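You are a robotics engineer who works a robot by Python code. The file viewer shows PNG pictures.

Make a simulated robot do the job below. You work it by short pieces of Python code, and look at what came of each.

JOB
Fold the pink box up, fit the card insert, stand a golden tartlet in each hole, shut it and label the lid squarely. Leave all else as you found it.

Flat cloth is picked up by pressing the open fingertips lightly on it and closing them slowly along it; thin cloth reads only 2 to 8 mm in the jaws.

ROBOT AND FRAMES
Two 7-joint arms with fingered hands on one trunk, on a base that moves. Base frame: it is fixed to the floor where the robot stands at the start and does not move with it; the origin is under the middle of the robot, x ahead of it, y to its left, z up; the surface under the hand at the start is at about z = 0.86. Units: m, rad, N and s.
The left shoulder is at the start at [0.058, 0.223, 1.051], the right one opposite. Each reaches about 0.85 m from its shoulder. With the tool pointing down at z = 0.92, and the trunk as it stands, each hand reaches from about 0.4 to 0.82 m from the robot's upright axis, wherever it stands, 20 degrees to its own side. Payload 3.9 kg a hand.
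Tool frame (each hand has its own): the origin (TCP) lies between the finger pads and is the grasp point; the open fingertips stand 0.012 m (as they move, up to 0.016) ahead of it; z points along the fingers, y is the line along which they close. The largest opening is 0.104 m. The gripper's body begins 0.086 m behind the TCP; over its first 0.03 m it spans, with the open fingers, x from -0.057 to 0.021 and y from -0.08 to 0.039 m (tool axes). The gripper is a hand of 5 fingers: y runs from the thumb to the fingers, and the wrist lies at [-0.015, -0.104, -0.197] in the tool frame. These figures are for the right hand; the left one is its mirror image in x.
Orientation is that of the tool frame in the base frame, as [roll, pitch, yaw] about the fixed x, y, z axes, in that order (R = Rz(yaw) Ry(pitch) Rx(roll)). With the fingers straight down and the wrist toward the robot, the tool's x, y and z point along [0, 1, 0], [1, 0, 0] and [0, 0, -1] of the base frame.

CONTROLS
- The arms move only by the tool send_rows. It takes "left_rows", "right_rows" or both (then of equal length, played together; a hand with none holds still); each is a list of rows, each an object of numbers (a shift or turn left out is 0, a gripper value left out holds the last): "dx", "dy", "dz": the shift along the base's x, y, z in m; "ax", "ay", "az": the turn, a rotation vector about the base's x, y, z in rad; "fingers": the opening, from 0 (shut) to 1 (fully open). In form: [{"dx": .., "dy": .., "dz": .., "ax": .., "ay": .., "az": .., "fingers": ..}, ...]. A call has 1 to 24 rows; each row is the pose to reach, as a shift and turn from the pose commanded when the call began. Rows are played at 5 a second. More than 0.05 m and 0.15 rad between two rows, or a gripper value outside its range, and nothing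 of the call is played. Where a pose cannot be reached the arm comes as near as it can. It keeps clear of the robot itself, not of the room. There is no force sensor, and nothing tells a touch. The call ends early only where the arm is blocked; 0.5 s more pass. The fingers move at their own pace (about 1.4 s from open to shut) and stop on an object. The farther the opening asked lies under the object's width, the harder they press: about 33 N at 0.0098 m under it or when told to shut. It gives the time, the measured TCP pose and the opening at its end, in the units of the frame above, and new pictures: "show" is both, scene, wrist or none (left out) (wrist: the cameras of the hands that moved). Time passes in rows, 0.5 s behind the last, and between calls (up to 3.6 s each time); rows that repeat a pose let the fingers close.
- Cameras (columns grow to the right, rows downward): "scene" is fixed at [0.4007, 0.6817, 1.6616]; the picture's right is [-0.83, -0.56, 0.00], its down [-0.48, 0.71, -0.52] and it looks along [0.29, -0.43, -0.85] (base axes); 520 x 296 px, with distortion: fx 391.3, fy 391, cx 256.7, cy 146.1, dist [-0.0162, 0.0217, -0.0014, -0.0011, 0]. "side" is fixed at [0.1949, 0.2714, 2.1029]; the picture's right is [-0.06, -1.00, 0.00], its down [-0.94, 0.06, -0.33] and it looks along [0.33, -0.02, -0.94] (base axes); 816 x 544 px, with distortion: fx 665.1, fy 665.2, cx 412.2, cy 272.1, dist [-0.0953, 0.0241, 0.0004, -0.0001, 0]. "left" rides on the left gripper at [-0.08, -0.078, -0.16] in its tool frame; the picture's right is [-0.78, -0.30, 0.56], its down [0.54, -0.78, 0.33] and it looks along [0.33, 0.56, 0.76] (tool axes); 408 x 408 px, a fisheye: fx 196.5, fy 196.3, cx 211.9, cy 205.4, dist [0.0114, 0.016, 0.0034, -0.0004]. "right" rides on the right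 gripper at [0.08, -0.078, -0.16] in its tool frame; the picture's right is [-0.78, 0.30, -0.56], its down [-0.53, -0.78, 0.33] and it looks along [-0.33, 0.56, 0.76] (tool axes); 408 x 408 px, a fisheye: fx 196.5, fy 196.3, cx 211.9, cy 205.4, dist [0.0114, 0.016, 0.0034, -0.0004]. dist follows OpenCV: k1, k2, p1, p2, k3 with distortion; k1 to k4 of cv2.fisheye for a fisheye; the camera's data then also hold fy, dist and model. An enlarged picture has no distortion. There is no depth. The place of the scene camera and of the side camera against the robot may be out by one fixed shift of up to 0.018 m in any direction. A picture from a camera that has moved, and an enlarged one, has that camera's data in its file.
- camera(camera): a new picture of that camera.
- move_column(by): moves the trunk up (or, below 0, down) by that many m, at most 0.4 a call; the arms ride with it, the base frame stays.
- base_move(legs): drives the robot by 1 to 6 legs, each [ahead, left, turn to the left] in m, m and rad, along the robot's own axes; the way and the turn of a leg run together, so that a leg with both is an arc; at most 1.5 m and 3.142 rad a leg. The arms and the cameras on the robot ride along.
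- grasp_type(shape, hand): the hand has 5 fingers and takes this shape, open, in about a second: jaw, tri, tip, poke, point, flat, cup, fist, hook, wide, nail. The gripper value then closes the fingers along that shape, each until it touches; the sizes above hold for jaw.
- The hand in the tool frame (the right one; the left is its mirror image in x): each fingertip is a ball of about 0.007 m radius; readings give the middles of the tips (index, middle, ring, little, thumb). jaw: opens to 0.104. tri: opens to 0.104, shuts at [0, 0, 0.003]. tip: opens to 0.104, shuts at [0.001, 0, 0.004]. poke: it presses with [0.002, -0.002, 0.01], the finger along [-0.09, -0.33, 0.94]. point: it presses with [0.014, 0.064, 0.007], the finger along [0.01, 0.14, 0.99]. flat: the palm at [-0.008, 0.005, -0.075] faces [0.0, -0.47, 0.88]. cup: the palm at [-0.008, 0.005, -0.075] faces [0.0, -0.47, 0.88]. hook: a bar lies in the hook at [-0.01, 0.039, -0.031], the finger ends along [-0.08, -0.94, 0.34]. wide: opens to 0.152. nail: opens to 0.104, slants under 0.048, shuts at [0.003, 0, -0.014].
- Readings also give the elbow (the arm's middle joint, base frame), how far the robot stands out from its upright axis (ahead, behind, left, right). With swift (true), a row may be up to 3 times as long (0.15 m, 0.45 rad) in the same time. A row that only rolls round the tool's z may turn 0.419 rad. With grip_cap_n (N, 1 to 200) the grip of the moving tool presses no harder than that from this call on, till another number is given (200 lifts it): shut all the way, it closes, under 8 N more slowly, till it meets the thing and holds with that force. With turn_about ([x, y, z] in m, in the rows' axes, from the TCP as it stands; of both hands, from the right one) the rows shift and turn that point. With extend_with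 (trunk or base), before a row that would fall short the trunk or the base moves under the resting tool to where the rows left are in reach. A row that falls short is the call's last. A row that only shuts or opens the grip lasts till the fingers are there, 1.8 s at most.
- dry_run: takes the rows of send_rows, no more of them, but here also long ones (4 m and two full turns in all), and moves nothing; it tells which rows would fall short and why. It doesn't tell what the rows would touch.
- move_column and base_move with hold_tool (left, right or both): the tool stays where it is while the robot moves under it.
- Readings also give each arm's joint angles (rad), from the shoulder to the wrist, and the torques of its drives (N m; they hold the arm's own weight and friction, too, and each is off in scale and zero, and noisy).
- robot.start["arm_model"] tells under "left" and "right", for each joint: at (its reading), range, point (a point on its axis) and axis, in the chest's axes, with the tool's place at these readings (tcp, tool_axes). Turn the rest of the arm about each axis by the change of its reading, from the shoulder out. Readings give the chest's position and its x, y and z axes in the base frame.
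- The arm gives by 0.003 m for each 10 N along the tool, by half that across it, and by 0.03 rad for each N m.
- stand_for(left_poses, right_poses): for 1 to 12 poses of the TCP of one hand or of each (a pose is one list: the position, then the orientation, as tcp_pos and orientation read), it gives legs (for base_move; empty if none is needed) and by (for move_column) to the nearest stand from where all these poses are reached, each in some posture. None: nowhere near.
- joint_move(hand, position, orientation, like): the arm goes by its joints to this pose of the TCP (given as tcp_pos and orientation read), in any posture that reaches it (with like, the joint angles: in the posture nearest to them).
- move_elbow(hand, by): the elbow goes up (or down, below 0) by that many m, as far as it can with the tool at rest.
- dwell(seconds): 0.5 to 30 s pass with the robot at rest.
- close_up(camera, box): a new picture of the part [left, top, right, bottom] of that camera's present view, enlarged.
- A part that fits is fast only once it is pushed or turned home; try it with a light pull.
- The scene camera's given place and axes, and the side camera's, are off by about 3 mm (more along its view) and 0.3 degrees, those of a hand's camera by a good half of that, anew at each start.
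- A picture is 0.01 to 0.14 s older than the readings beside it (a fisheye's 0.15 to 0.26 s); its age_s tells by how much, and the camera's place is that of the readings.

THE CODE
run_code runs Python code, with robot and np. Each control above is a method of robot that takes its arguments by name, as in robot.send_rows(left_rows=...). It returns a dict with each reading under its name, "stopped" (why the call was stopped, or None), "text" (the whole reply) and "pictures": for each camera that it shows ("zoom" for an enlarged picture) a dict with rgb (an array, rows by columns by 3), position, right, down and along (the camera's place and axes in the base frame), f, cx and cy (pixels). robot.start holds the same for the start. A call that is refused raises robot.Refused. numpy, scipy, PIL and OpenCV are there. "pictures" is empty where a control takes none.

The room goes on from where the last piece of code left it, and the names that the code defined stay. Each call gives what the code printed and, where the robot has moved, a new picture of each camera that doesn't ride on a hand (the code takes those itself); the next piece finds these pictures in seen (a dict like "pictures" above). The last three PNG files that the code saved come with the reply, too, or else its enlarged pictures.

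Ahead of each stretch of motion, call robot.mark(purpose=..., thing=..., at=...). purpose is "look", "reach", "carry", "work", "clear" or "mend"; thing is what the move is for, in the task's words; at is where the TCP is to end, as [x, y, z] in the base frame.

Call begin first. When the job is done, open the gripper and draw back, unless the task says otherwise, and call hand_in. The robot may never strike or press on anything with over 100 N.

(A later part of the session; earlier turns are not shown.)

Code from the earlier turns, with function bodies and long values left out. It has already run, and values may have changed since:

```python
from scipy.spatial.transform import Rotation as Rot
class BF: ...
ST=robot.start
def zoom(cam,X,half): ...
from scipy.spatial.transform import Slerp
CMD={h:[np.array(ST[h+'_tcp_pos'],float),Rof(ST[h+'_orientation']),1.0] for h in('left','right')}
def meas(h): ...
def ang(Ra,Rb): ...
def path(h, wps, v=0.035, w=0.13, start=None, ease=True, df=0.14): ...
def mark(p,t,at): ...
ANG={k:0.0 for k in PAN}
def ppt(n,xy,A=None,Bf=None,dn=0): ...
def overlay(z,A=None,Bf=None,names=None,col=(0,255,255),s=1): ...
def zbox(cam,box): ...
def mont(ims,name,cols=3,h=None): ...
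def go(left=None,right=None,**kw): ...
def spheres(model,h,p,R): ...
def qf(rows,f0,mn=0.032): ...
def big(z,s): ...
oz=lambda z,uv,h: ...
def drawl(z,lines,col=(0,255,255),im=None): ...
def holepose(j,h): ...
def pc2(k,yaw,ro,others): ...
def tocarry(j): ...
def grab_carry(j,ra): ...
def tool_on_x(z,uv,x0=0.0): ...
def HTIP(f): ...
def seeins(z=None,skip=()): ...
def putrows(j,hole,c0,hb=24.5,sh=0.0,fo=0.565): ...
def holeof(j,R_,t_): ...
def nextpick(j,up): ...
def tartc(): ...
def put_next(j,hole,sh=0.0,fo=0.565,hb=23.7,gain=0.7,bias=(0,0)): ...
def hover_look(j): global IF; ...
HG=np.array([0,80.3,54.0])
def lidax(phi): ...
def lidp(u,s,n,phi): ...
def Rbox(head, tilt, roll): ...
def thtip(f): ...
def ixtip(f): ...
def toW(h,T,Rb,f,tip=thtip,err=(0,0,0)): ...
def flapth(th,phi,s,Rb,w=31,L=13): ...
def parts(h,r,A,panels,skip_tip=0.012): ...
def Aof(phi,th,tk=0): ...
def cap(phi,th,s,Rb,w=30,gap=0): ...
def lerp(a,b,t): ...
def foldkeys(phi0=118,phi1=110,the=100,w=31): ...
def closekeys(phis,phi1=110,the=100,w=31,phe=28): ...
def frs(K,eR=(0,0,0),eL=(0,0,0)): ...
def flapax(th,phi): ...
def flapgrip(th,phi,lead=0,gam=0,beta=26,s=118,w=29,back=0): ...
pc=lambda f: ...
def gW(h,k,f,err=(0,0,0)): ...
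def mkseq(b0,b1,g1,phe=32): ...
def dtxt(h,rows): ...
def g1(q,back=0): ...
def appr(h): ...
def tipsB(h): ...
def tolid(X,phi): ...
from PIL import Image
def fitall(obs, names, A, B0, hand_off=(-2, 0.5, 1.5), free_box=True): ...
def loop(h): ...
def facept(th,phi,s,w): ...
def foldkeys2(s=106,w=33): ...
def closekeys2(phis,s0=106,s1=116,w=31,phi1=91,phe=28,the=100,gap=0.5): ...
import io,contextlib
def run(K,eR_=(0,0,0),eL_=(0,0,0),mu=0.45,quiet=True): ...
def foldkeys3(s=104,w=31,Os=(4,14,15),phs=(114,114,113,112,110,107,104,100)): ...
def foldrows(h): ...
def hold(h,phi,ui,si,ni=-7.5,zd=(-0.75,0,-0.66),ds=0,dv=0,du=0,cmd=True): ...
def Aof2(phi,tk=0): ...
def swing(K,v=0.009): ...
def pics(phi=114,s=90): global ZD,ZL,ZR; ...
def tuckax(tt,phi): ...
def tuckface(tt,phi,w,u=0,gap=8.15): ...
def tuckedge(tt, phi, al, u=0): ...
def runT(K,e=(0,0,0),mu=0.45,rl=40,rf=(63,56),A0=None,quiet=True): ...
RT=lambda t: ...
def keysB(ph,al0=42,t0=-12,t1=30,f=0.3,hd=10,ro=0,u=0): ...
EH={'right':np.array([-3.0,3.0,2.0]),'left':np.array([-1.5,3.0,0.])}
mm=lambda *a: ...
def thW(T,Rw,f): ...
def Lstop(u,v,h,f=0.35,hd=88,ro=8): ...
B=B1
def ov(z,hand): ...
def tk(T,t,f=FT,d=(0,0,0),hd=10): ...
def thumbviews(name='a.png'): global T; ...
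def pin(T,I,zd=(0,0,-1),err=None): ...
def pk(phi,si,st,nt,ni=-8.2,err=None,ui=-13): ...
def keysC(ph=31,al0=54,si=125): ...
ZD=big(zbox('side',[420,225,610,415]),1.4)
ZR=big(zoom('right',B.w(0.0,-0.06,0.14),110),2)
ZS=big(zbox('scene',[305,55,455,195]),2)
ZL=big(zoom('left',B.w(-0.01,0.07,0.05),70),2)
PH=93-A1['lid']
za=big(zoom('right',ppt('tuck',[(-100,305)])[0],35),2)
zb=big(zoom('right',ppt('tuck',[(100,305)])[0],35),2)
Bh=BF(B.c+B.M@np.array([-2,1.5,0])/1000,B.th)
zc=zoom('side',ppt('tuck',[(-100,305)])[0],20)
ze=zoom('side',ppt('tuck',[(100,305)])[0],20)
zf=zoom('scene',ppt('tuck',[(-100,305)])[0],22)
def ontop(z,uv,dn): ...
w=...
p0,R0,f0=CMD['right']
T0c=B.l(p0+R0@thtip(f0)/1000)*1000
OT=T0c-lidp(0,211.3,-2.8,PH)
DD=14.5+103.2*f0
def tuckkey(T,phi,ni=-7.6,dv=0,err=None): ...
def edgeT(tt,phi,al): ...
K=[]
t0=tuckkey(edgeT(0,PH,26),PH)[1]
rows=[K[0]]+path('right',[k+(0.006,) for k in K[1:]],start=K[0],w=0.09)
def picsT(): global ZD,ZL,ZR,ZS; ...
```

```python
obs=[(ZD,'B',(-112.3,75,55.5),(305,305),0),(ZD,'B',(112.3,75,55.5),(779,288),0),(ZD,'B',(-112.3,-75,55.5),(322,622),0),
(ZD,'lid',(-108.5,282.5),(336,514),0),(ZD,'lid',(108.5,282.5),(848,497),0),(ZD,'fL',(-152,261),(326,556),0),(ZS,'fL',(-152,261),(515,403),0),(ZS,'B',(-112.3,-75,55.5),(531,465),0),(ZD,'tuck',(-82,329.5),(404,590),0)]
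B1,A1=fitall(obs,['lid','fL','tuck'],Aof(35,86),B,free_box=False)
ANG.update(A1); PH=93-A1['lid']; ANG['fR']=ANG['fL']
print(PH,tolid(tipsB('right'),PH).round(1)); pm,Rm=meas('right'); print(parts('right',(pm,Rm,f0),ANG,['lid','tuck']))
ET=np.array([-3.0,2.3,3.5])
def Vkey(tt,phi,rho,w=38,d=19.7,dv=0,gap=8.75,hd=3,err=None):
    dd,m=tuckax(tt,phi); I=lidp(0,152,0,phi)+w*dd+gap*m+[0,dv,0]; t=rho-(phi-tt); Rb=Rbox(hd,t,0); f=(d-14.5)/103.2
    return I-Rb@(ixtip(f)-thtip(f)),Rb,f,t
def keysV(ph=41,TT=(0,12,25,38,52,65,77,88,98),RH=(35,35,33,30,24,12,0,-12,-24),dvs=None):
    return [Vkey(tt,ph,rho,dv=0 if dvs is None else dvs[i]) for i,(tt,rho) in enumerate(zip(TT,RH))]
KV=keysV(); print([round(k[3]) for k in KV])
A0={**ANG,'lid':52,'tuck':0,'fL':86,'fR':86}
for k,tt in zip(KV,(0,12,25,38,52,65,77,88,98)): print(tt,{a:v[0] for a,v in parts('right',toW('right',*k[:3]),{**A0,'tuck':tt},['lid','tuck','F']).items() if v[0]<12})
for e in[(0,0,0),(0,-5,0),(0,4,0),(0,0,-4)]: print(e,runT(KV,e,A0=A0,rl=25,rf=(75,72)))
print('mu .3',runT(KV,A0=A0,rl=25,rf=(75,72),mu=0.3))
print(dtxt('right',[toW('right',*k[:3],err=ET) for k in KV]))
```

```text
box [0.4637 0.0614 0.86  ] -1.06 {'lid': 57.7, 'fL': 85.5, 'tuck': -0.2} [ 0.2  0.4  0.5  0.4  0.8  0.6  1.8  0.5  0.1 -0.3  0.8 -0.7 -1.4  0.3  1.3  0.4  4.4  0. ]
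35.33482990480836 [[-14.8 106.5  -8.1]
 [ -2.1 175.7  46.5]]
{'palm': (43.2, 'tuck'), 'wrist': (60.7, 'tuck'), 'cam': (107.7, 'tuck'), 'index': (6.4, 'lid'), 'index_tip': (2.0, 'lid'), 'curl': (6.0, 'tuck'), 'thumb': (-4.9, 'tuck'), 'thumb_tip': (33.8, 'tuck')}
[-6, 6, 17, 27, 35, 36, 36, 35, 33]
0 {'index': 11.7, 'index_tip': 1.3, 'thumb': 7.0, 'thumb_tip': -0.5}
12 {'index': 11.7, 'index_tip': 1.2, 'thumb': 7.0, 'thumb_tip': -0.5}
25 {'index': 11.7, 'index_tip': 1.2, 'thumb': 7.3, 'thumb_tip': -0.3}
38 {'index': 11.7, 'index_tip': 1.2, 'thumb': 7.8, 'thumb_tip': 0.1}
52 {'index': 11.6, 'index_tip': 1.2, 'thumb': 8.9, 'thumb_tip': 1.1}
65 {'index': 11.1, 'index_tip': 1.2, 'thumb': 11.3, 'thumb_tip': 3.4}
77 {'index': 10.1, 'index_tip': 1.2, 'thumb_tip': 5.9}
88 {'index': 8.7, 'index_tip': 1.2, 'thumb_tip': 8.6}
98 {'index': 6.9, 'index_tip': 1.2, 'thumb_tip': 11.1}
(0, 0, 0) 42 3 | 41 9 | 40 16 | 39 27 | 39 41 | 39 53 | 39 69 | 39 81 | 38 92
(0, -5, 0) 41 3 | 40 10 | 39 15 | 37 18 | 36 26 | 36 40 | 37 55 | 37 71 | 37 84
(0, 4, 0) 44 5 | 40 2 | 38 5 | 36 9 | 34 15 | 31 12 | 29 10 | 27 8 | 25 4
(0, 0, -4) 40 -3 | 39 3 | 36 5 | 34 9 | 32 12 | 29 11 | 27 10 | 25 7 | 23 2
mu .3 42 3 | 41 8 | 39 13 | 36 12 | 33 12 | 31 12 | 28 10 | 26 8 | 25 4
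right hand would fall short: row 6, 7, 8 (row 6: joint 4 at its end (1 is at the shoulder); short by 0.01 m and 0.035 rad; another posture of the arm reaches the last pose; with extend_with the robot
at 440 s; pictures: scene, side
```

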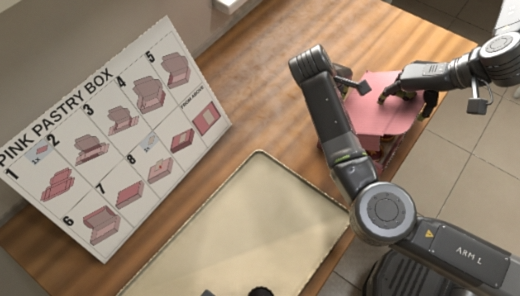

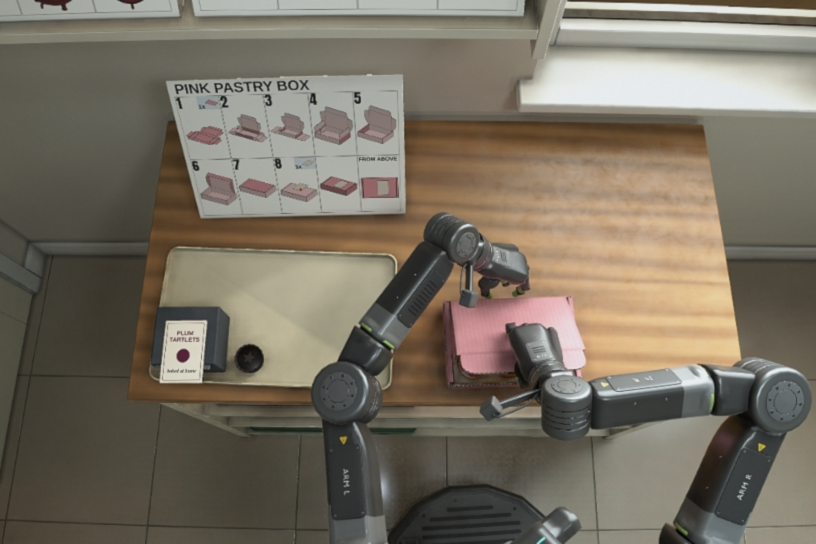

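```python
def gkey(T,phi,dd,ni=-8.75,dv=0,ui=-13):
    s_,n_=tolid(T,phi)[0,1:]; ds=np.sqrt(dd**2-ui**2-(n_-ni)**2); I=lidp(T[0]+ui,s_-ds,ni,phi); sh=np.array([0,dv,0])
    r=pin(T+sh,I+sh,err=np.zeros(3)); y=I-T
    return T+sh,B.M.T@r[1],r[2],np.degrees(np.arctan2(y[2],y[1])),s_-ds
SEQT=[(0,15,40),(15,12.5,40),(30,10.5,40),(45,9.5,40),(58,10,40),(68,11.5,40),(77,14,39),(85,17.5,38),(92,20,37),(100,21,35)]
def keysA(gap=8.15): return [gkey(tuckface(tt,ph,w,gap=gap),ph,DD,ni=-8.2 if tt==0 else -10) for tt,ph,w in SEQT]
KA=keysA(); print([(round(k[3]),round(k[4])) for k in KA]); print([k[0].round(0).tolist() for k in KA])
def runT(K,e=(0,0,0),mu=0.45,rl=40,rf=(63,56),A0=None,quiet=True):
    buf=io.StringIO(); fr=[[(HTIP(k[2]),'right',*toW('right',*k[:3],err=e)[:2])] for k in K]
    with contextlib.redirect_stdout(buf): o,rs=fsim2(fr,['lid','tuck','fR','fL'],A0,['lid','tuck','F'],pairs=[('fR','iR'),('fL','iL'),('sR','fR'),('sL','fL'),('tuck','F'),('F','tuck')],mu=mu,rest0={**A0,'lid':rl,'fL':rf[0],'fR':rf[1],'tuck':A0['tuck']})
    if not quiet: print(buf.getvalue())
    return ' | '.join('%.0f %.0f'%(93-a['lid'],a['tuck']) for a in o)
A0={**ANG,'lid':78,'tuck':0,'fL':87.4,'fR':87.4}
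runT(KA,A0=A0,rl=30,rf=(75,72),quiet=False)
for e in[(0,-3,0),(0,3,0),(0,0,-3)]: print(e,runT(KA,e,A0=A0,rl=30,rf=(75,72)))
print('mu .3',runT(KA,A0=A0,rl=30,rf=(70,68),mu=0.3)); print('mu .8',runT(KA,A0=A0,rl=30,rf=(80,78),mu=0.8))
```

```text
[(-15, 105), (-4, 107), (5, 107), (13, 106), (17, 103), (19, 100), (18, 95), (15, 91), (13, 86), (11, 80)]
[[0.0, -103.0, 112.0], [0.0, -108.0, 93.0], [0.0, -110.0, 76.0], [0.0, -107.0, 62.0], [0.0, -102.0, 56.0], [0.0, -98.0, 55.0], [0.0, -92.0, 60.0], [0.0, -87.0, 68.0], [0.0, -82.0, 73.0], [0.0, -76.0, 76.0]]
0 lid 78 tuck 1 fR 87 fL 87 | r:index-lid 1.6 r:thumb-tuck 0.2 fR-iR 1.5 fL-iL 1.2 | net [ 0.  -0.5 -1.7] Mu 0.09 low 82
1 lid 80 tuck 17 fR 87 fL 87 | r:thumb-tuck 1.8 fR-iR 1.5 fL-iL 1.2 | net [ 0.  -0.7 -1.9] Mu 0.26 low 80
2 lid 84 tuck 22 fR 87 fL 87 | r:thumb-tuck 2.2 fR-iR 1.5 fL-iL 1.2 | net [-0.   0.7 -2.1] Mu 0.18 low 69
3 lid 87 tuck 28 fR 87 fL 87 | r:thumb-tuck 2.8 fR-iR 1.5 fL-iL 1.2 | net [ 0.   2.3 -2.2] Mu 0.10 low 55
4 lid 90 tuck 26 fR 87 fL 87 | r:thumb-tuck 2.9 fR-iR 1.5 fL-iL 1.2 | net [-0.   2.4 -2.2] Mu 0.10 low 49
5 lid 90 tuck 32 fR 87 fL 87 | r:thumb-tuck 8.0 fR-iR 1.5 fL-iL 1.2 F-tuck 7.5 | net [ 0.   6.9 -5.5] Mu 0.19 low 48
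6 lid 90 tuck 28 fR 87 fL 87 | r:thumb-tuck 4.8 fR-iR 1.5 fL-iL 1.2 F-tuck 1.0 | net [-0.   4.1 -3.3] Mu 0.09 low 53
7 lid 90 tuck 17 fR 87 fL 87 | r:thumb-tuck 1.2 fR-iR 1.5 fL-iL 1.2 | net [ 0.   0.8 -1.1] Mu 0.04 low 61
8 lid 88 tuck 16 fR 87 fL 87 | r:thumb-tuck 1.2 fR-iR 1.5 fL-iL 1.2 | net [-0.   0.7 -1. ] Mu 0.04 low 66
9 lid 88 tuck 15 fR 87 fL 87 | r:thumb-tuck 1.2 fR-iR 1.5 fL-iL 1.2 | net [-0.   0.7 -1.1] Mu 0.03 low 69

(0, -3, 0) 15 1 | 13 18 | 9 23 | 7 32 | 4 33 | 3 30 | 3 26 | 4 18 | 5 17 | 6 16
(0, 3, 0) 16 2 | 13 16 | 8 21 | 4 23 | 2 27 | 3 37 | 3 36 | 3 19 | 5 18 | 5 17
(0, 0, -3) 14 -0 | 12 16 | 8 21 | 5 28 | 3 31 | 4 42 | 4 43 | 3 23 | 4 22 | 4 21
mu .3 15 1 | 13 17 | 9 21 | 4 22 | 2 24 | 3 32 | 3 27 | 3 17 | 5 16 | 5 15
mu .8 15 1 | 13 16 | 9 22 | 7 34 | 7 46 | 7 52 | 9 61 | 12 73 | 15 82 | 17 85
at 440 s; pictures: none, as the robot has not moved
```

```python
SEQT=[(0,14,41),(12,12,41),(25,9,41),(38,5.5,41),(50,4.8,41),(60,6,41),(70,8.3,41),(78,11.3,41),(85,15.5,40),(92,19.5,38),(100,21,36)]
KA=keysA(); print([(round(k[3]),round(k[4])) for k in KA]); print([k[0].round(0).tolist() for k in KA])
A0={**ANG,'lid':79,'tuck':0,'fL':87.4,'fR':87.4}
runT(KA,A0=A0,rl=30,rf=(75,72),quiet=False)
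for e in[(0,-3,0),(0,3,0),(0,0,-3),(0,0,3)]: print(e,runT(KA,e,A0=A0,rl=30,rf=(75,72)))
print('mu .3',runT(KA,A0=A0,rl=30,rf=(70,68),mu=0.3)); print('mu .8',runT(KA,A0=A0,rl=30,rf=(80,78),mu=0.8)); print('stiff lid',runT(KA,A0=A0,rl=30,rf=(50,50)))
```

```text
[(-14, 106), (-5, 108), (4, 108), (14, 108), (20, 106), (23, 103), (24, 100), (23, 97), (19, 92), (14, 87), (12, 81)]
[[0.0, -105.0, 109.0], [0.0, -109.0, 94.0], [0.0, -111.0, 74.0], [0.0, -110.0, 53.0], [0.0, -106.0, 43.0], [0.0, -102.0, 42.0], [0.0, -97.0, 44.0], [0.0, -92.0, 49.0], [0.0, -88.0, 60.0], [0.0, -82.0, 71.0], [0.0, -76.0, 75.0]]
0 lid 79 tuck 1 fR 87 fL 87 | r:index-lid 1.7 r:thumb-tuck 0.2 fR-iR 1.5 fL-iL 1.2 | net [ 0.  -0.4 -1.8] Mu 0.09 low 81
1 lid 80 tuck 17 fR 87 fL 87 | r:thumb-tuck 1.8 fR-iR 1.5 fL-iL 1.2 | net [-0.  -0.7 -1.8] Mu 0.26 low 79
2 lid 85 tuck 20 fR 87 fL 87 | r:thumb-tuck 1.9 fR-iR 1.5 fL-iL 1.2 | net [-0.  -0.2 -2. ] Mu 0.23 low 67
3 lid 90 tuck 27 fR 87 fL 87 | r:thumb-tuck 2.5 fR-iR 1.5 fL-iL 1.2 | net [ 0.   1.6 -2.1] Mu 0.15 low 46
4 lid 89 tuck 43 fR 87 fL 87 | r:thumb-tuck 16.7 fR-iR 1.5 fL-iL 1.2 F-tuck 37.7 | net [  0.    4.5 -17.7] Mu 1.64 low 36
5 lid 89 tuck 51 fR 87 fL 87 | r:thumb-tuck 27.6 fR-iR 1.5 fL-iL 1.2 tuck-F 17.0 F-tuck 49.1 | net [  0.1  28.2 -10.4] Mu -0.01 low 35
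6 lid 88 tuck 54 fR 87 fL 87 | r:thumb-tuck 41.5 fR-iR 1.5 fL-iL 1.2 tuck-F 26.5 F-tuck 60.8 | net [  0.   43.5 -13.1] Mu -0.47 low 37
7 lid 88 tuck 53 fR 87 fL 87 | r:thumb-tuck 43.5 fR-iR 1.5 fL-iL 1.2 tuck-F 23.2 F-tuck 49.5 | net [ -0.   45.6 -14. ] Mu -0.79 low 42
8 lid 88 tuck 50 fR 87 fL 87 | r:thumb-tuck 11.7 fR-iR 1.5 fL-iL 1.2 tuck-F 1.1 F-tuck 2.4 | net [ 0.  12.  -4.5] Mu -0.27 low 53
9 lid 88 tuck 28 fR 87 fL 87 | r:thumb-tuck 1.5 fR-iR 1.5 fL-iL 1.2 | net [ 0.   1.2 -1.1] Mu 0.01 low 64
10 lid 88 tuck 27 fR 87 fL 87 | r:thumb-tuck 1.5 fR-iR 1.5 fL-iL 1.2 | net [-0.   1.2 -1.2] Mu 0.01 low 68

(0, -3, 0) 14 1 | 13 15 | 8 21 | 3 28 | 4 41 | 5 50 | 6 58 | 6 59 | 6 53 | 6 32 | 6 31
(0, 3, 0) 15 2 | 13 16 | 7 18 | 2 26 | 3 45 | 4 53 | 5 63 | 5 64 | 5 63 | 5 63 | 5 64
(0, 0, -3) 13 -0 | 12 14 | 7 19 | 3 29 | 4 46 | 4 54 | 5 60 | 5 64 | 5 63 | 5 63 | 5 65
(0, 0, 3) 16 4 | 14 18 | 9 21 | 4 28 | 3 39 | 4 49 | 5 52 | 5 52 | 4 37 | 6 29 | 7 27
mu .3 14 1 | 13 17 | 8 19 | 2 24 | 4 46 | 5 53 | 7 64 | 8 66 | 8 65 | 5 35 | 5 34
mu .8 14 1 | 13 16 | 8 19 | 3 27 | 3 40 | 4 49 | 4 52 | 4 51 | 4 46 | 5 28 | 5 26
stiff lid 14 1 | 13 17 | 10 29 | 5 37 | 4 47 | 5 53 | 6 60 | 6 61 | 6 59 | 6 42 | 6 32
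at 440 s; pictures: none, as the robot has not moved
```

```python
pm,Rm=meas('right'); zr=big(zoom('right',pm+Rm@np.array([0.004,0.05,-0.02]),32),2)
pl_,Rl_=meas('left'); zl=big(zoom('left',pl_+Rl_@np.array([-0.004,0.035,-0.02]),32),2)
def toolgrid(z,p,R,sg):
    ls=[]
    for y in range(10,80,10): ls.append(p+np.array([[sg*0.010,y/1000,zz/1000] for zz in np.linspace(-50,10,7)])@R.T)
    for zz in range(-50,20,10): ls.append(p+np.array([[sg*0.010,y/1000,zz/1000] for y in np.linspace(10,70,7)])@R.T)
    return drawl(z,ls)
Image.fromarray(np.hstack([toolgrid(zl,pl_,Rl_,-1),toolgrid(zr,pm,Rm,1)])).save('a.png'); print(ST['left_fingertips'][0],ST['right_fingertips'][0])
```

```text
[-0.0006, 0.0243, 0.0032] [-0.0005, 0.0442, 0.0053]
at 440 s; pictures: a.png
```

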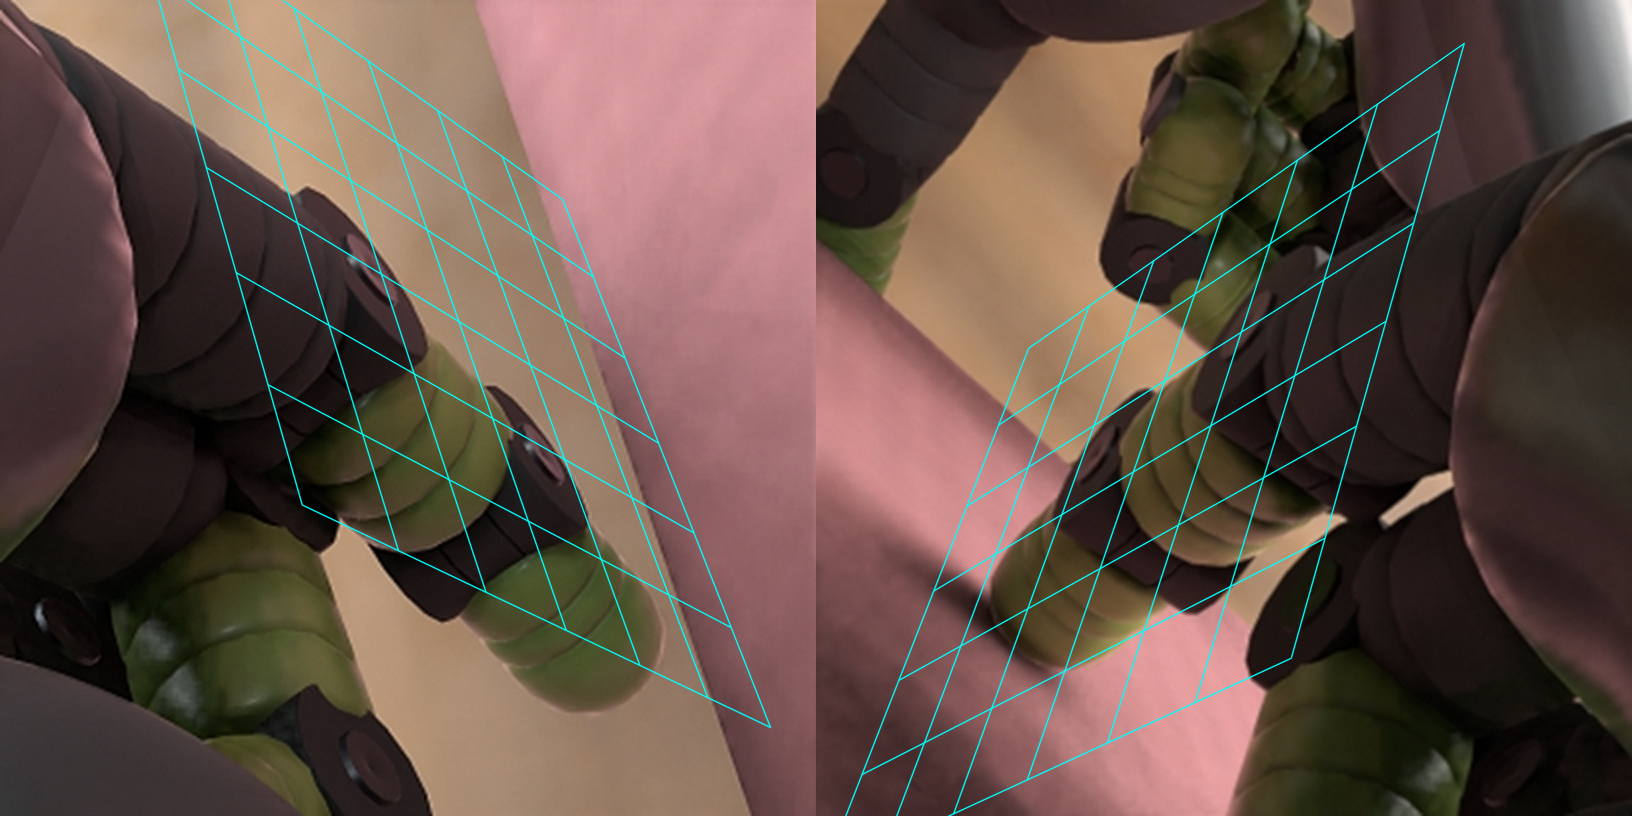

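```python
HTIP1=HTIP
def adist(f): return np.radians(55-47*f)
def HTIP(f):
    m=HTIP1(f); i=[k[0] for k in m].index('index'); M,Pp,T=m[i][1]; a=adist(f)
    m[i]=('index',[M,(4,Pp[1]-1.5,Pp[2],8.3),(1.5,T[1]+15.5*np.sin(a),T[2]-15.5*np.cos(a),7.8),(0,T[1],T[2],7.3)]); return m
def spheres_all(model,h,p,R): return spheres(model,h,p,R)
FL_=0.84; DL=14.5+103.2*FL_
def Lguard(phi,dv=0,ni=-8.75,ui=10,ut=-25,hi=42,vi=88.3,zd=(0.25,0,-1),err=(0,0,0),f=FL_):
    # left hand: index behind the back wall, thumb on the lid
    I=np.array([-ui,vi+dv,hi]); d=14.5+103.2*f
    from scipy.optimize import brentq
    s=brentq(lambda s:np.linalg.norm(lidp(-ut,s,ni,phi)+[0,dv,0]-I)-d,20,140); T=lidp(-ut,s,ni,phi)+[0,dv,0]
    y=(I-T)/d; x=np.cross(y,np.array(zd)*[-1,1,1]); x/=np.linalg.norm(x); Rb=np.array([x,y,np.cross(x,y)]).T
    return toW('left',T,Rb,f,err=err),s
for ph in(35,31,22,14,0):
    r,s=Lguard(ph); wr=r[0]+r[1]@[0.015,-0.104,-0.197]; print(ph,round(s),(B.M.T@r[1])[:,1].round(2),(B.l(wr)*1000).round(0),{a:v for a,v in parts('left',r,{**ANG,'lid':93-ph},['lid','Bk']).items() if v[0]<15})
FR_=f0
def backQ(f,L): a=adist(f); return ixtip(f)+np.array([0,L*np.sin(a)+7.5*np.cos(a),-L*np.cos(a)+7.5*np.sin(a)])
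def cornerP(tt,phi): d,m=tuckax(tt,phi); return lidp(0,152,0,phi)+47*d+1.15*m
def Rkey(tt,phi,tilt,L=None,w=None,dv=0,f=FR_,hd=0,ro=0):
    Rb=Rbox(hd,tilt,ro); p=(cornerP(tt,phi)-Rb@backQ(f,L)) if w is None else tuckface(tt,phi,w,gap=8.45)-Rb@ixtip(f)
    return p+Rb@thtip(f)+[0,dv,0],Rb,f
SQ=[(0,31,-27,7,None),(12,31,-24,7,None),(26,31,-19,7,None),(42,31,-12,7,None),(58,31,-4,6,None),(70,30,3,1,None),(80,29,9,None,42),(90,27,13,None,36),(100,24,15,None,33)]
def keysR(): return [(Rkey(*SQ[0])[0]+[0,-6,3],*Rkey(*SQ[0])[1:])]+[Rkey(*q) for q in SQ]
def run2(KR,phis,e=(0,0,0),mu=0.45,rl=30,rf=(75,72),A0=None,quiet=True):
    buf=io.StringIO(); fr=[[(HTIP(k[2]),'right',*toW('right',*k[:3],err=e)[:2]),(HTIP(FL_),'left',*Lguard(ph,ni=-8.3)[0][:2])] for k,ph in zip(KR,phis)]
    with contextlib.redirect_stdout(buf): o,rs=fsim2(fr,['lid','tuck','fR','fL'],A0,['lid','tuck','F'],pairs=[('fR','iR'),('fL','iL'),('sR','fR'),('sL','fL'),('tuck','F'),('F','tuck')],mu=mu,rest0={**A0,'lid':rl,'fL':rf[0],'fR':rf[1],'tuck':A0['tuck']})
    if not quiet: print(buf.getvalue())
    return ' | '.join('%.0f %.0f'%(93-a['lid'],a['tuck']) for a in o)
A0={**ANG,'lid':62,'tuck':0,'fL':87,'fR':87}; KR=keysR(); phis=[31]+[q[1] for q in SQ]
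run2(KR,phis,A0=A0,quiet=False)
for e in[(0,-4,0),(0,4,0),(0,0,-5),(0,0,4)]: print(e,run2(KR,phis,e,A0=A0))
print('mu .3',run2(KR,phis,A0=A0,rf=(70,68),mu=0.3)); print('mu .8',run2(KR,phis,A0=A0,rf=(80,78),mu=0.8))
print(dtxt('right',[toW('right',*k,err=ET) for k in KR])); print(dtxt('left',[Lguard(p,err=EH['left'])[0] for p in(45,31,14,0)]))
```

```text
35 80 [ 0.35  0.68 -0.65] [-57. 124. 283.] {'index': (4.9, 'Bk'), 'index_tip': (-0.1, 'Bk'), 'thumb': (5.8, 'lid'), 'thumb_tip': (0.6, 'lid')}
31 81 [ 0.35  0.72 -0.6 ] [-60. 110. 284.] {'index': (4.7, 'Bk'), 'index_tip': (-0.1, 'Bk'), 'thumb': (5.8, 'lid'), 'thumb_tip': (0.5, 'lid')}
22 82 [ 0.35  0.79 -0.5 ] [-69.  79. 282.] {'index': (4.2, 'Bk'), 'index_tip': (-0.1, 'Bk'), 'thumb': (5.7, 'lid'), 'thumb_tip': (0.5, 'lid')}
14 82 [ 0.35  0.85 -0.4 ] [-75.  52. 277.] {'index': (3.7, 'Bk'), 'index_tip': (-0.0, 'Bk'), 'thumb': (5.6, 'lid'), 'thumb_tip': (0.5, 'lid')}
0 85 [ 0.35  0.92 -0.21] [-87.   5. 260.] {'index': (2.7, 'Bk'), 'index_tip': (0.1, 'Bk'), 'thumb': (5.5, 'lid'), 'thumb_tip': (0.5, 'lid')}
0 lid 62 tuck 0 fR 87 fL 87 | l:thumb-lid 1.6 fR-iR 1.3 fL-iL 1.2 sR-fR 0.1 | net [ 0.  -0.8 -1.4] Mu 0.06 low 34
1 lid 62 tuck -1 fR 87 fL 87 | l:thumb-lid 2.2 r:index-tuck 20.1 fR-iR 1.3 fL-iL 1.2 sR-fR 0.2 | net [ -0.   17.1 -13. ] Mu -1.78 low 34
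2 lid 62 tuck 13 fR 87 fL 87 | l:thumb-lid 2.5 r:index-tuck 5.8 fR-iR 1.3 fL-iL 1.2 sR-fR 0.2 | net [-0.   3.6 -5.2] Mu -0.33 low 34
3 lid 62 tuck 26 fR 87 fL 87 | r:index-tuck 2.3 fR-iR 1.6 fL-iL 1.2 | net [-0.   1.  -2.2] Mu 0.08 low 34
4 lid 63 tuck 41 fR 87 fL 87 | r:index-tuck 3.3 fR-iR 1.2 fL-iL 1.0 sR-fR 0.4 sL-fL 0.3 | net [-0.   2.1 -2.7] Mu -0.00 low 34
5 lid 63 tuck 57 fR 87 fL 87 | r:index-tuck 4.1 fR-iR 1.2 fL-iL 1.0 sR-fR 0.4 sL-fL 0.3 | net [-0.   3.2 -2.8] Mu -0.08 low 34
6 lid 62 tuck 70 fR 87 fL 87 | l:thumb-lid 5.7 r:index-tuck 6.3 fR-iR 1.5 fL-iL 1.2 | net [ 0.   2.6 -5.2] Mu -0.27 low 34
7 lid 64 tuck 80 fR 87 fL 87 | l:thumb-lid 3.4 r:index-tuck 5.7 fR-iR 1.2 fL-iL 1.0 sR-fR 0.3 sL-fL 0.2 | net [-0.   3.5 -4.3] Mu -0.23 low 34
8 lid 65 tuck 90 fR 87 fL 87 | l:thumb-lid 6.6 r:index-tuck 7.2 fR-iR 1.6 fL-iL 1.2 | net [-0.   2.7 -5.4] Mu -0.23 low 34
9 lid 68 tuck 99 fR 87 fL 87 | l:thumb-lid 8.5 r:index-tuck 8.7 fR-iR 1.1 fL-iL 0.9 sR-fR 0.4 sL-fL 0.3 | net [ 0.   2.3 -5.8] Mu -0.24 low 34

(0, -4, 0) 31 0 | 31 0 | 31 7 | 31 21 | 31 36 | 31 52 | 31 64 | 29 76 | 28 84 | 25 93
(0, 4, 0) 31 0 | 31 -2 | 31 19 | 30 29 | 29 43 | 28 58 | 28 70 | 29 84 | 28 95 | 25 106
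(0, 0, -5) 31 0 | 31 -2 | 31 22 | 30 31 | 29 44 | 29 59 | 29 71 | 30 84 | 28 93 | 25 101
(0, 0, 4) 31 0 | 31 0 | 31 6 | 31 21 | 31 38 | 31 55 | 31 68 | 29 76 | 28 86 | 25 97
mu .3 31 0 | 31 2 | 31 14 | 31 26 | 30 41 | 30 57 | 31 70 | 29 79 | 27 89 | 25 99
mu .8 31 0 | 31 -1 | 31 13 | 31 27 | 30 42 | 30 57 | 31 70 | 30 80 | 28 90 | 25 99
every row is in reach
left hand would fall short: row 1 (row 1: joint 4 at its end (1 is at the shoulder); short by 0.006 m and 0.209 rad; another posture of the arm reaches the last pose; with extend_with the robot looks
at 440 s; pictures: scene, side
```

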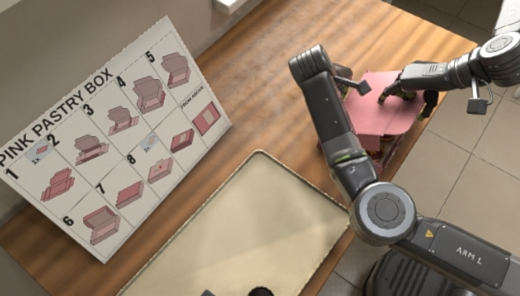

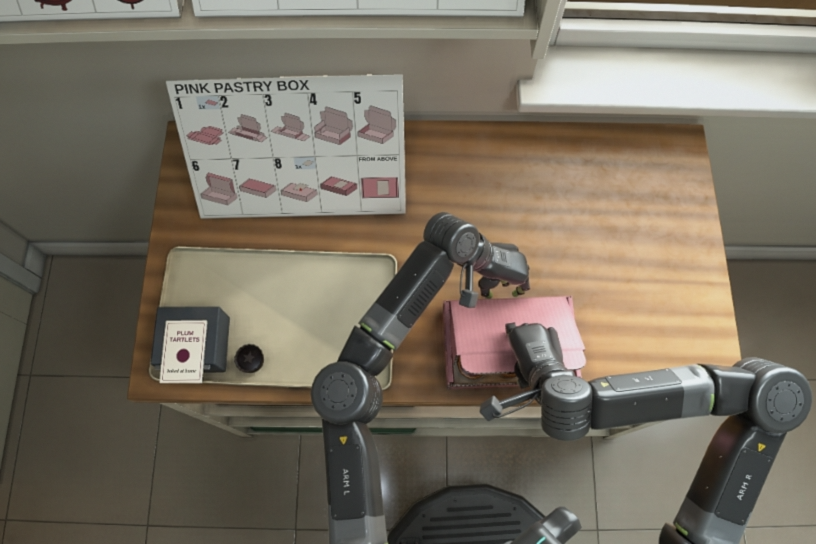

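```python
def LG(phi,dv=0,ni=-8.75,err=None,**k): return Lguard(phi,dv,ni,ui=2,ut=-42,hi=44,zd=(0.55,0,-1),err=EH['left'] if err is None else err,**k)[0]
def hh(rl,rr):
    n1,x1,r1=spheres(HTIP(rl[2]),'left',rl[0],rl[1]); n2,x2,r2=spheres(HTIP(rr[2]),'right',rr[0],rr[1]); D=np.linalg.norm(x1[:,None]-x2[None],axis=2)-r1[:,None]-r2[None]; i,j=np.unravel_index(D.argmin(),D.shape); return round(D[i,j]*1000),n1[i][:3],n2[j][:3]
EH['left']=np.array([-1.5,3.0,1.5])
pl,Rl,fl=CMD['left']; G=LG(31); Rml=Slerp([0,1],Rot.from_matrix([Rl,G[1]]))
def Lidx(I,t,f): Rw=Rml(t).as_matrix(); return (B.w(*((np.array(I)+EH['left'])/1000))-Rw@ixtip(f)/1000,Rw,f)
WL=[Lidx((14,97,62),0.08,0.48)+(0.014,),Lidx((8,100,76),0.45,0.72)+(0.02,),Lidx((3,97,64),0.85,FL_)+(0.02,),LG(36.5,dv=3)+(0.012,),LG(31)+(0.006,)]
LW=qf(path('left',WL,w=0.13),fl); print(len(LW),[round(r[2],2) for r in LW])
print([ '%.0f%s-%s'%min((v[0],a[0],v[1]) for a,v in parts('left',r,ANG,['lid','Bk','tuck']).items()) for r in LW])
print([hh(r,CMD['right']) for r in LW])
SQ[0]=(0,31,-28,7,None)
k0=Rkey(*SQ[0]); pre=(k0[0]+[0,-5,11],k0[1],k0[2]); PRE=toW('right',*pre,err=ET)
pr_,Rr,fr_=CMD['right']; Rmr=Slerp([0,1],Rot.from_matrix([Rr,PRE[1]]))
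def Ridx(I,t): Rw=Rmr(t).as_matrix(); return (B.w(*((np.array(I)+ET)/1000))-Rw@ixtip(f0)/1000,Rw,f0)
print('pre index',(pre[0]+pre[1]@(ixtip(f0)-thtip(f0))).round(1),cornerP(0,31).round(1))
WR=[Ridx((-12,-22,146),0.2)+(0.02,),Ridx((-5,-65,178),0.65)+(0.025,),Ridx((0,-97,178),0.95)+(0.02,),PRE+(0.01,)]
RW=path('right',WR,w=0.12); print(len(RW))
A31={**ANG,'lid':62}
print([ '%.0f%s-%s'%min((v[0],a[0],v[1]) for a,v in parts('right',r,A31,['lid','F','tuck']).items()) for r in RW])
print([hh(G,r) for r in RW]); print([hh(LG(q[1]),toW('right',*Rkey(*q),err=ET)) for q in SQ])
print(dtxt('left',LW+[LG(p) for p in(22,14,0)])); print(dtxt('right',RW))
```

```text
14 [0.39, 0.46, 0.52, 0.58, 0.64, 0.7, 0.74, 0.74, 0.8, 0.8, 0.84, 0.84, 0.84, 0.84]
['5t-Bk', '7t-lid', '12t-lid', '15t-lid', '17t-lid', '17t-lid', '15t-lid', '14t-lid', '13t-lid', '13t-lid', '11i-lid', '7i-Bk', '2t-lid', '-2t-lid']
[(61, 'cam', 'ind'), (67, 'cam', 'pal'), (72, 'cam', 'pal'), (77, 'cam', 'pal'), (80, 'thu', 'ind'), (74, 'thu', 'ind'), (67, 'thu', 'ind'), (59, 'thu', 'ind'), (51, 'thu', 'ind'), (43, 'thu', 'ind'), (35, 'thu', 'ind'), (31, 'thu', 'ind'), (28, 'thu', 'ind'), (27, 'thu', 'ind')]
pre index [   0.  -104.9  169.7] [  0.  -89.7 157.5]
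8
['-7t-tuck', '4t-tuck', '20t-tuck', '29i-tuck', '26i-tuck', '18i-tuck', '15i-tuck', '12i-tuck']
[(33, 'thu', 'ind'), (48, 'thu', 'ind'), (66, 'thu', 'ind'), (89, 'thu', 'ind'), (108, 'thu', 'ind'), (124, 'thu', 'ind'), (129, 'thu', 'ind'), (128, 'thu', 'ind')]
[(118, 'thu', 'ind'), (118, 'thu', 'ind'), (117, 'thu', 'ind'), (113, 'thu', 'ind'), (108, 'thu', 'ind'), (102, 'thu', 'ind'), (93, 'thu', 'ind'), (86, 'thu', 'ind'), (80, 'thu', 'ind')]
every row is in reach
every row is in reach
at 440 s; pictures: scene, side
```

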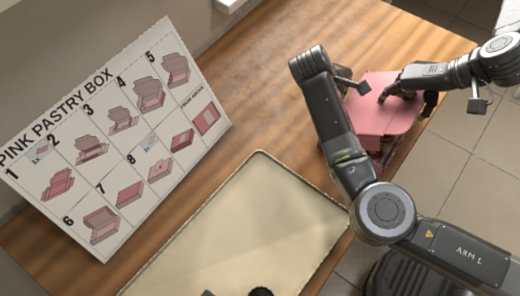

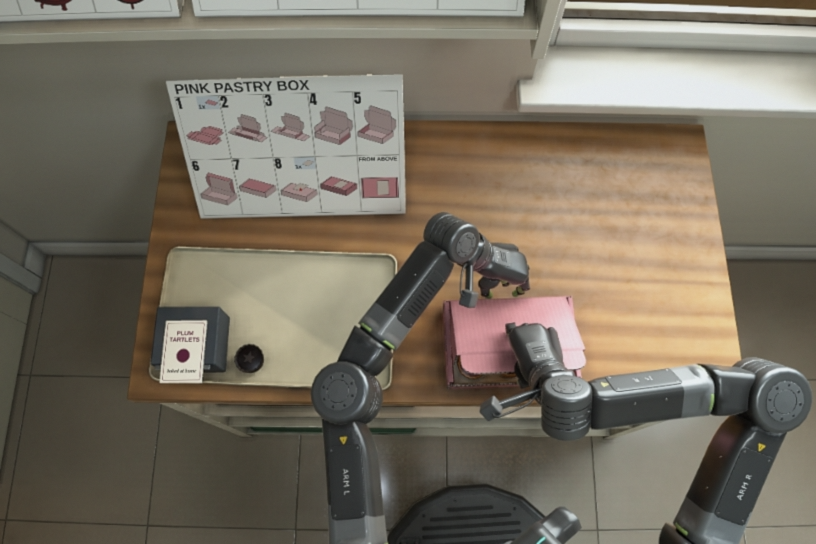

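```python
WL[-1]=LG(31,dv=0.7)+(0.006,); LW=qf(path('left',WL,w=0.13),fl)
RW2=[tuple(CMD['right'])]*(len(LW)-2)+RW
mark('mend','lid and tuck flap of the pink box',RW[-1][0]); go(LW,RW2)
picsT(); print(tipsB('right').round(1),tipsB('left').round(1))
```

```text
left tcp [0.5214 0.0817 0.9364] err mm [-1.3 -0.7  0.4] rot [ 0.2  0.1 -0.1] w 0.0902 elbow [0.3502, 0.3726, 1.0874] q [1.847, 0.18, -1.515, 0.902, 2.061, -1.492, 0.529]
right tcp [0.3214 0.0647 1.0546] err mm [-2.7 -2.3 -1.7] rot [-0.2 -0.1 -0.1] w 0.0725 elbow [0.2914, -0.2399, 1.2003] q [2.258, 0.457, -1.391, 1.874, 1.986, -1.791, 1.513]
t 444.6 chest [-0.0092, 0.1076, 1.0559]
[[  -1.2 -106.1  170.5]
 [  -1.  -183.6  212.6]] [[  2.1  90.2  44.7]
 [-43.1  18.9 103.4]]
at 445 s; pictures: scene, side, a.png, b.png, c.png
```

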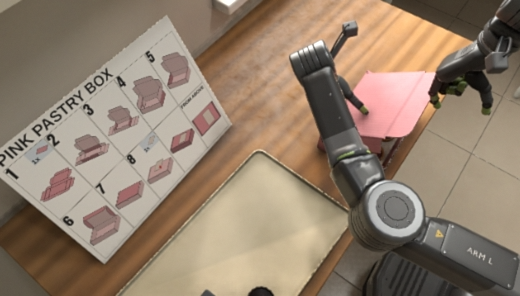

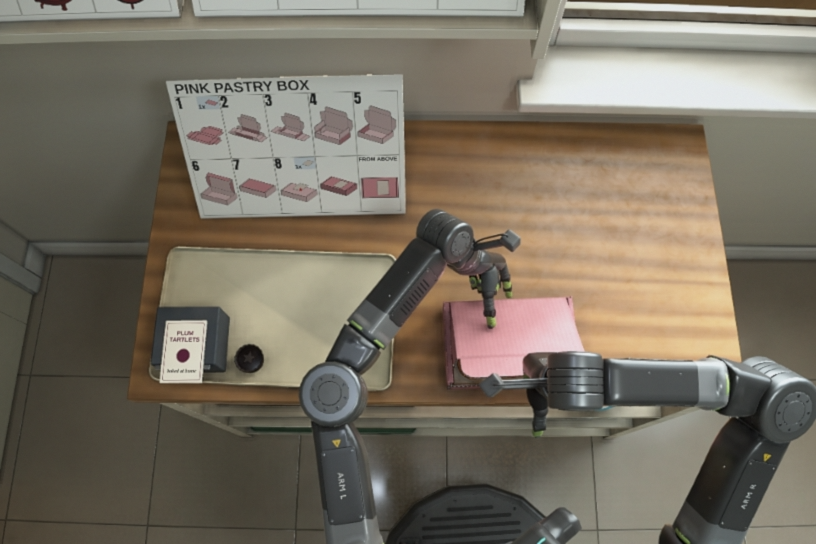

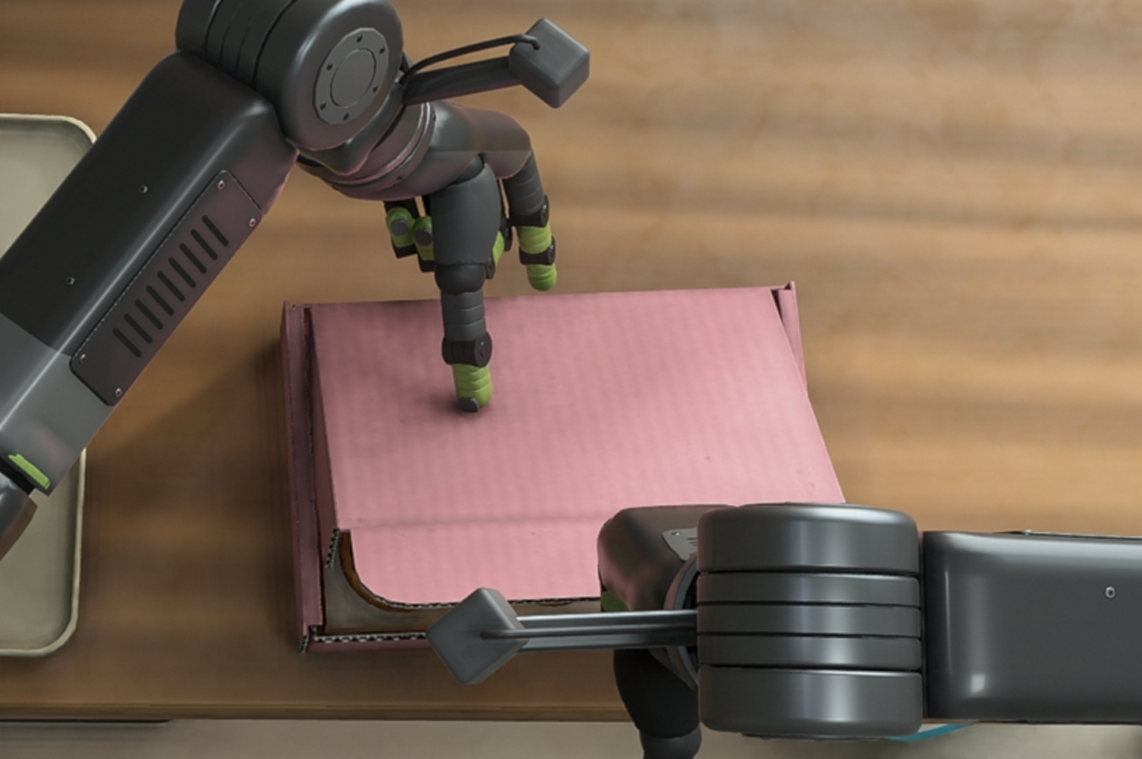

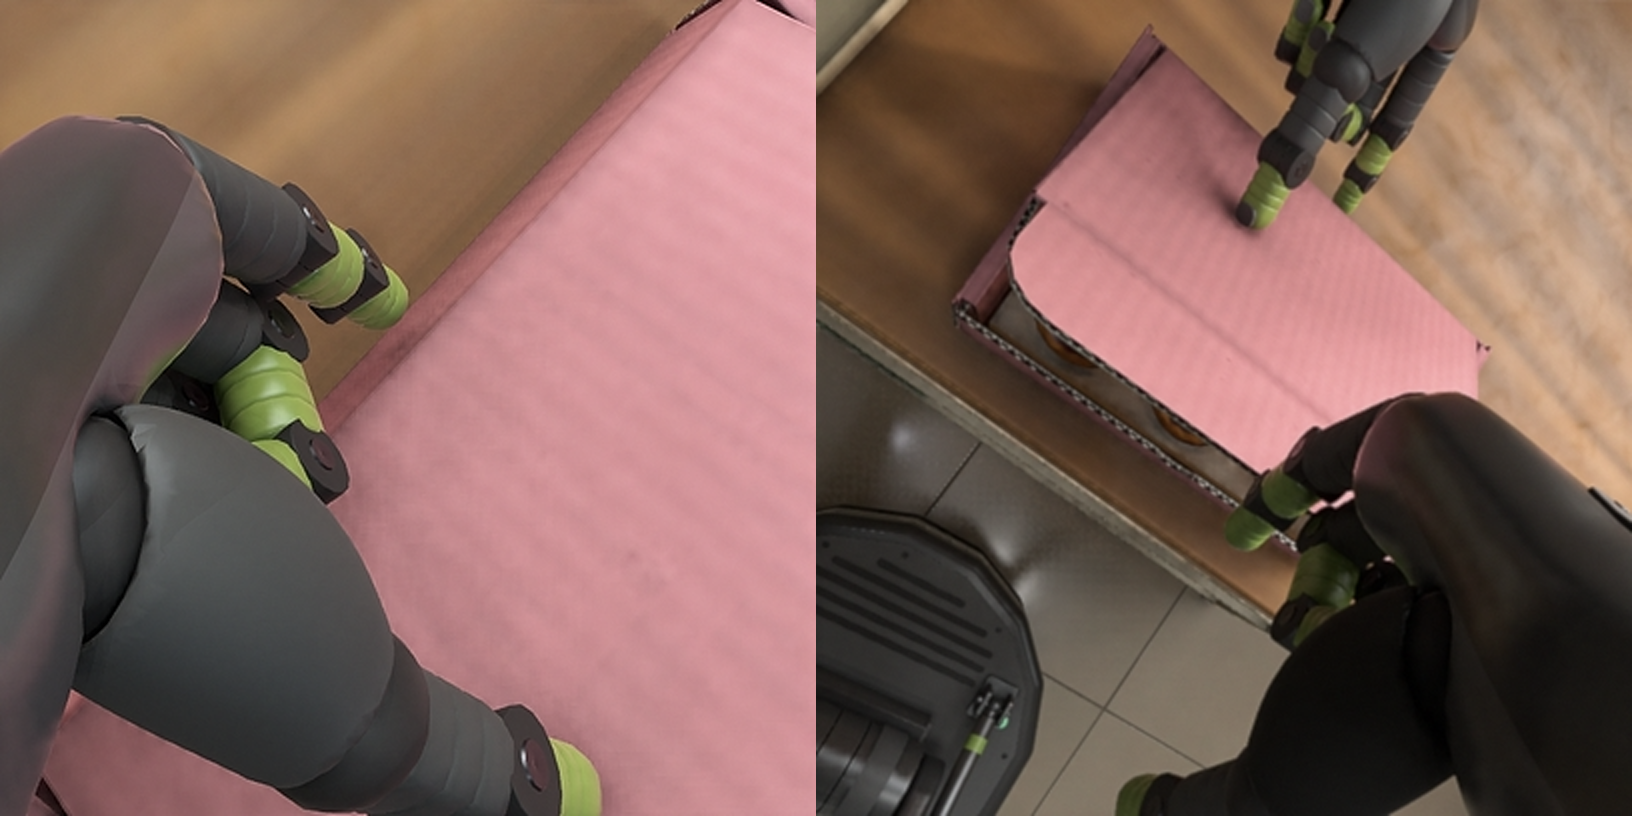

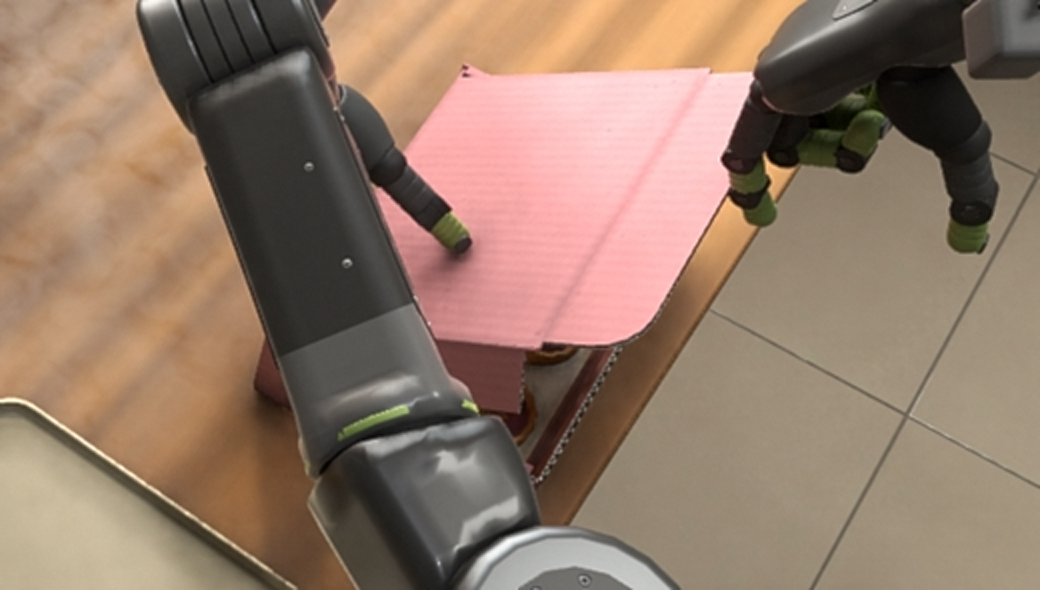

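```python
obs=[(ZD,'B',(-112.3,75,55.5),(305,307),0),(ZD,'B',(112.3,75,55.5),(779,289),0),(ZD,'B',(-112.3,-75,55.5),(323,625),0),
(ZD,'lid',(-108.5,282.5),(336,530),0),(ZD,'lid',(-108.5,130.5),(310,305),0),(ZD,'lid',(108.5,130.5),(770,288),0),(ZD,'fL',(-152,261),(326,567),0),(ZS,'fL',(-152,261),(520,413),0),(ZS,'lid',(108.5,282.5),(710,68),0),
(ZR,'lid',(-108.5,282.5),(1035-816,190),1),(ZR,'lid',(-108.5,130.5),(1166-816,48),1),(ZR,'lid',(108.5,130.5),(1479-816,345),1)]
B1,A1=fitall(obs,['lid','fL','Bk'],Aof(32,86),B,hand_off=(-2,0.5,3))
B=B1; ANG.update(A1); ANG['fR']=ANG['fL']; PH=180-A1['lid']-A1['Bk']
print(PH,B.l(ppt('lid',[(0,130.5)]))*1000,B.l(ppt('tuck',[(0,329.5)]))*1000,cornerP(0,PH))
za=big(zoom('right',ppt('tuck',[(-55,325)])[0],45),2)
Bh=BF(B.c+B.M@np.array([-2,0.5,0])/1000+[0,0,0.003],B.th); print(Bh.c)
Image.fromarray(overlay(za,ANG,Bh,names=['tuck','lid','F'])).save('a.png')
```

```text
box [0.4635 0.0615 0.86  ] -0.83 {'lid': 54.0, 'fL': 83.7, 'Bk': 91.6} [-0.1  0.2  0.1 -0.2  0.7 -0.   2.2  0.3  1.2  0.8  0.1  0.2 -0.2  0.4  0.2 -0.1  1.   0.3 -0.3 -2.8  0.9 -4.5 -0.8 -7.1]
34.41701162316872 [[-0.     75.7418 53.667 ]] [[ -0.     -88.4224 166.1442]] [  0.     -83.2142 167.4259]
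[0.464  0.0635 0.86  ]
at 445 s; pictures: a.png
```

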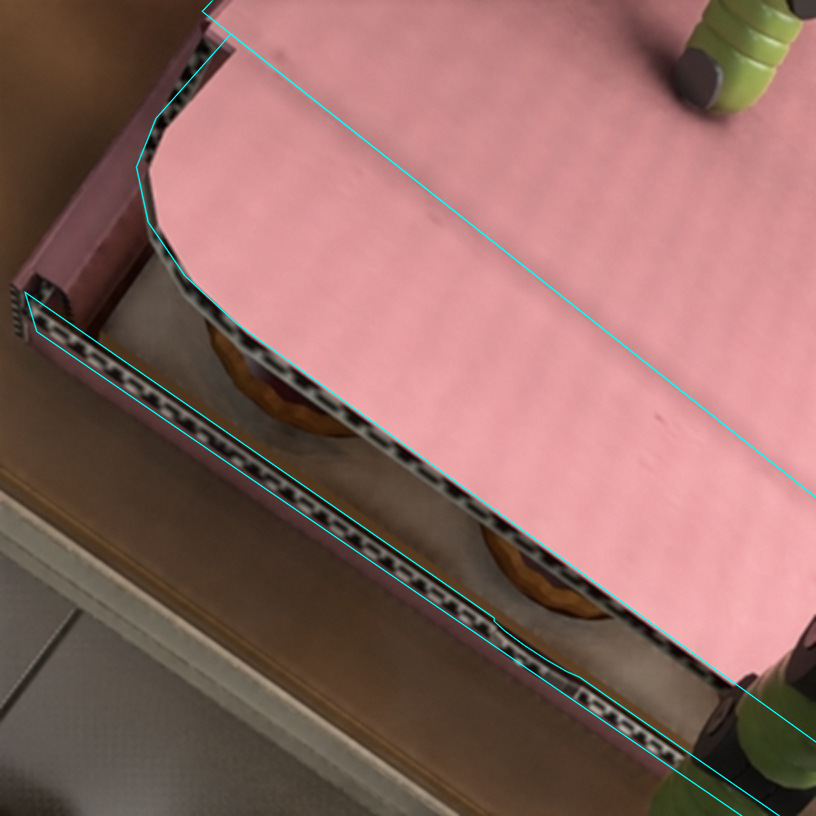

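```python
z1=zoom('side',B.w(-0.112,0.075,0.055),14); z2=zoom('side',B.w(0.112,0.075,0.055),14); z3=zoom('side',ppt('tuck',[(-100,305)])[0],20)
B1,A1=fitall(obs[:9],['lid','fL','Bk'],Aof(32,86),B)
B=B1; ANG.update(A1); ANG['fR']=ANG['fL']; PH=180-A1['lid']-A1['Bk']
print(PH,B.l(ppt('lid',[(0,130.5)]))*1000,B.l(ppt('tuck',[(0,329.5)]))*1000)
mont([overlay(z,names=['lid','Bk','tuck','sL','sR','fL']) for z in(z1,z2,z3)],'a.png',3,450); print(tipsB('left').round(1),tipsB('right').round(1))
```

```text
box [0.4634 0.0621 0.86  ] -0.89 {'lid': 54.5, 'fL': 84.6, 'Bk': 91.0} [-0.6  0.2 -0.4 -0.   0.  -0.1  1.6 -0.3  0.6  0.3 -0.4 -0.1 -0.2 -0.2 -0.2 -0.5  0.4  0.5]
34.42676740132448 [[ 0.     76.252  53.6788]] [[  0.     -87.8931 166.1839]]
[[  3.   90.5  44.7]
 [-42.4  19.4 103.4]] [[  -0.9 -105.8  170.5]
 [  -0.9 -183.3  212.6]]
at 445 s; pictures: a.png
```

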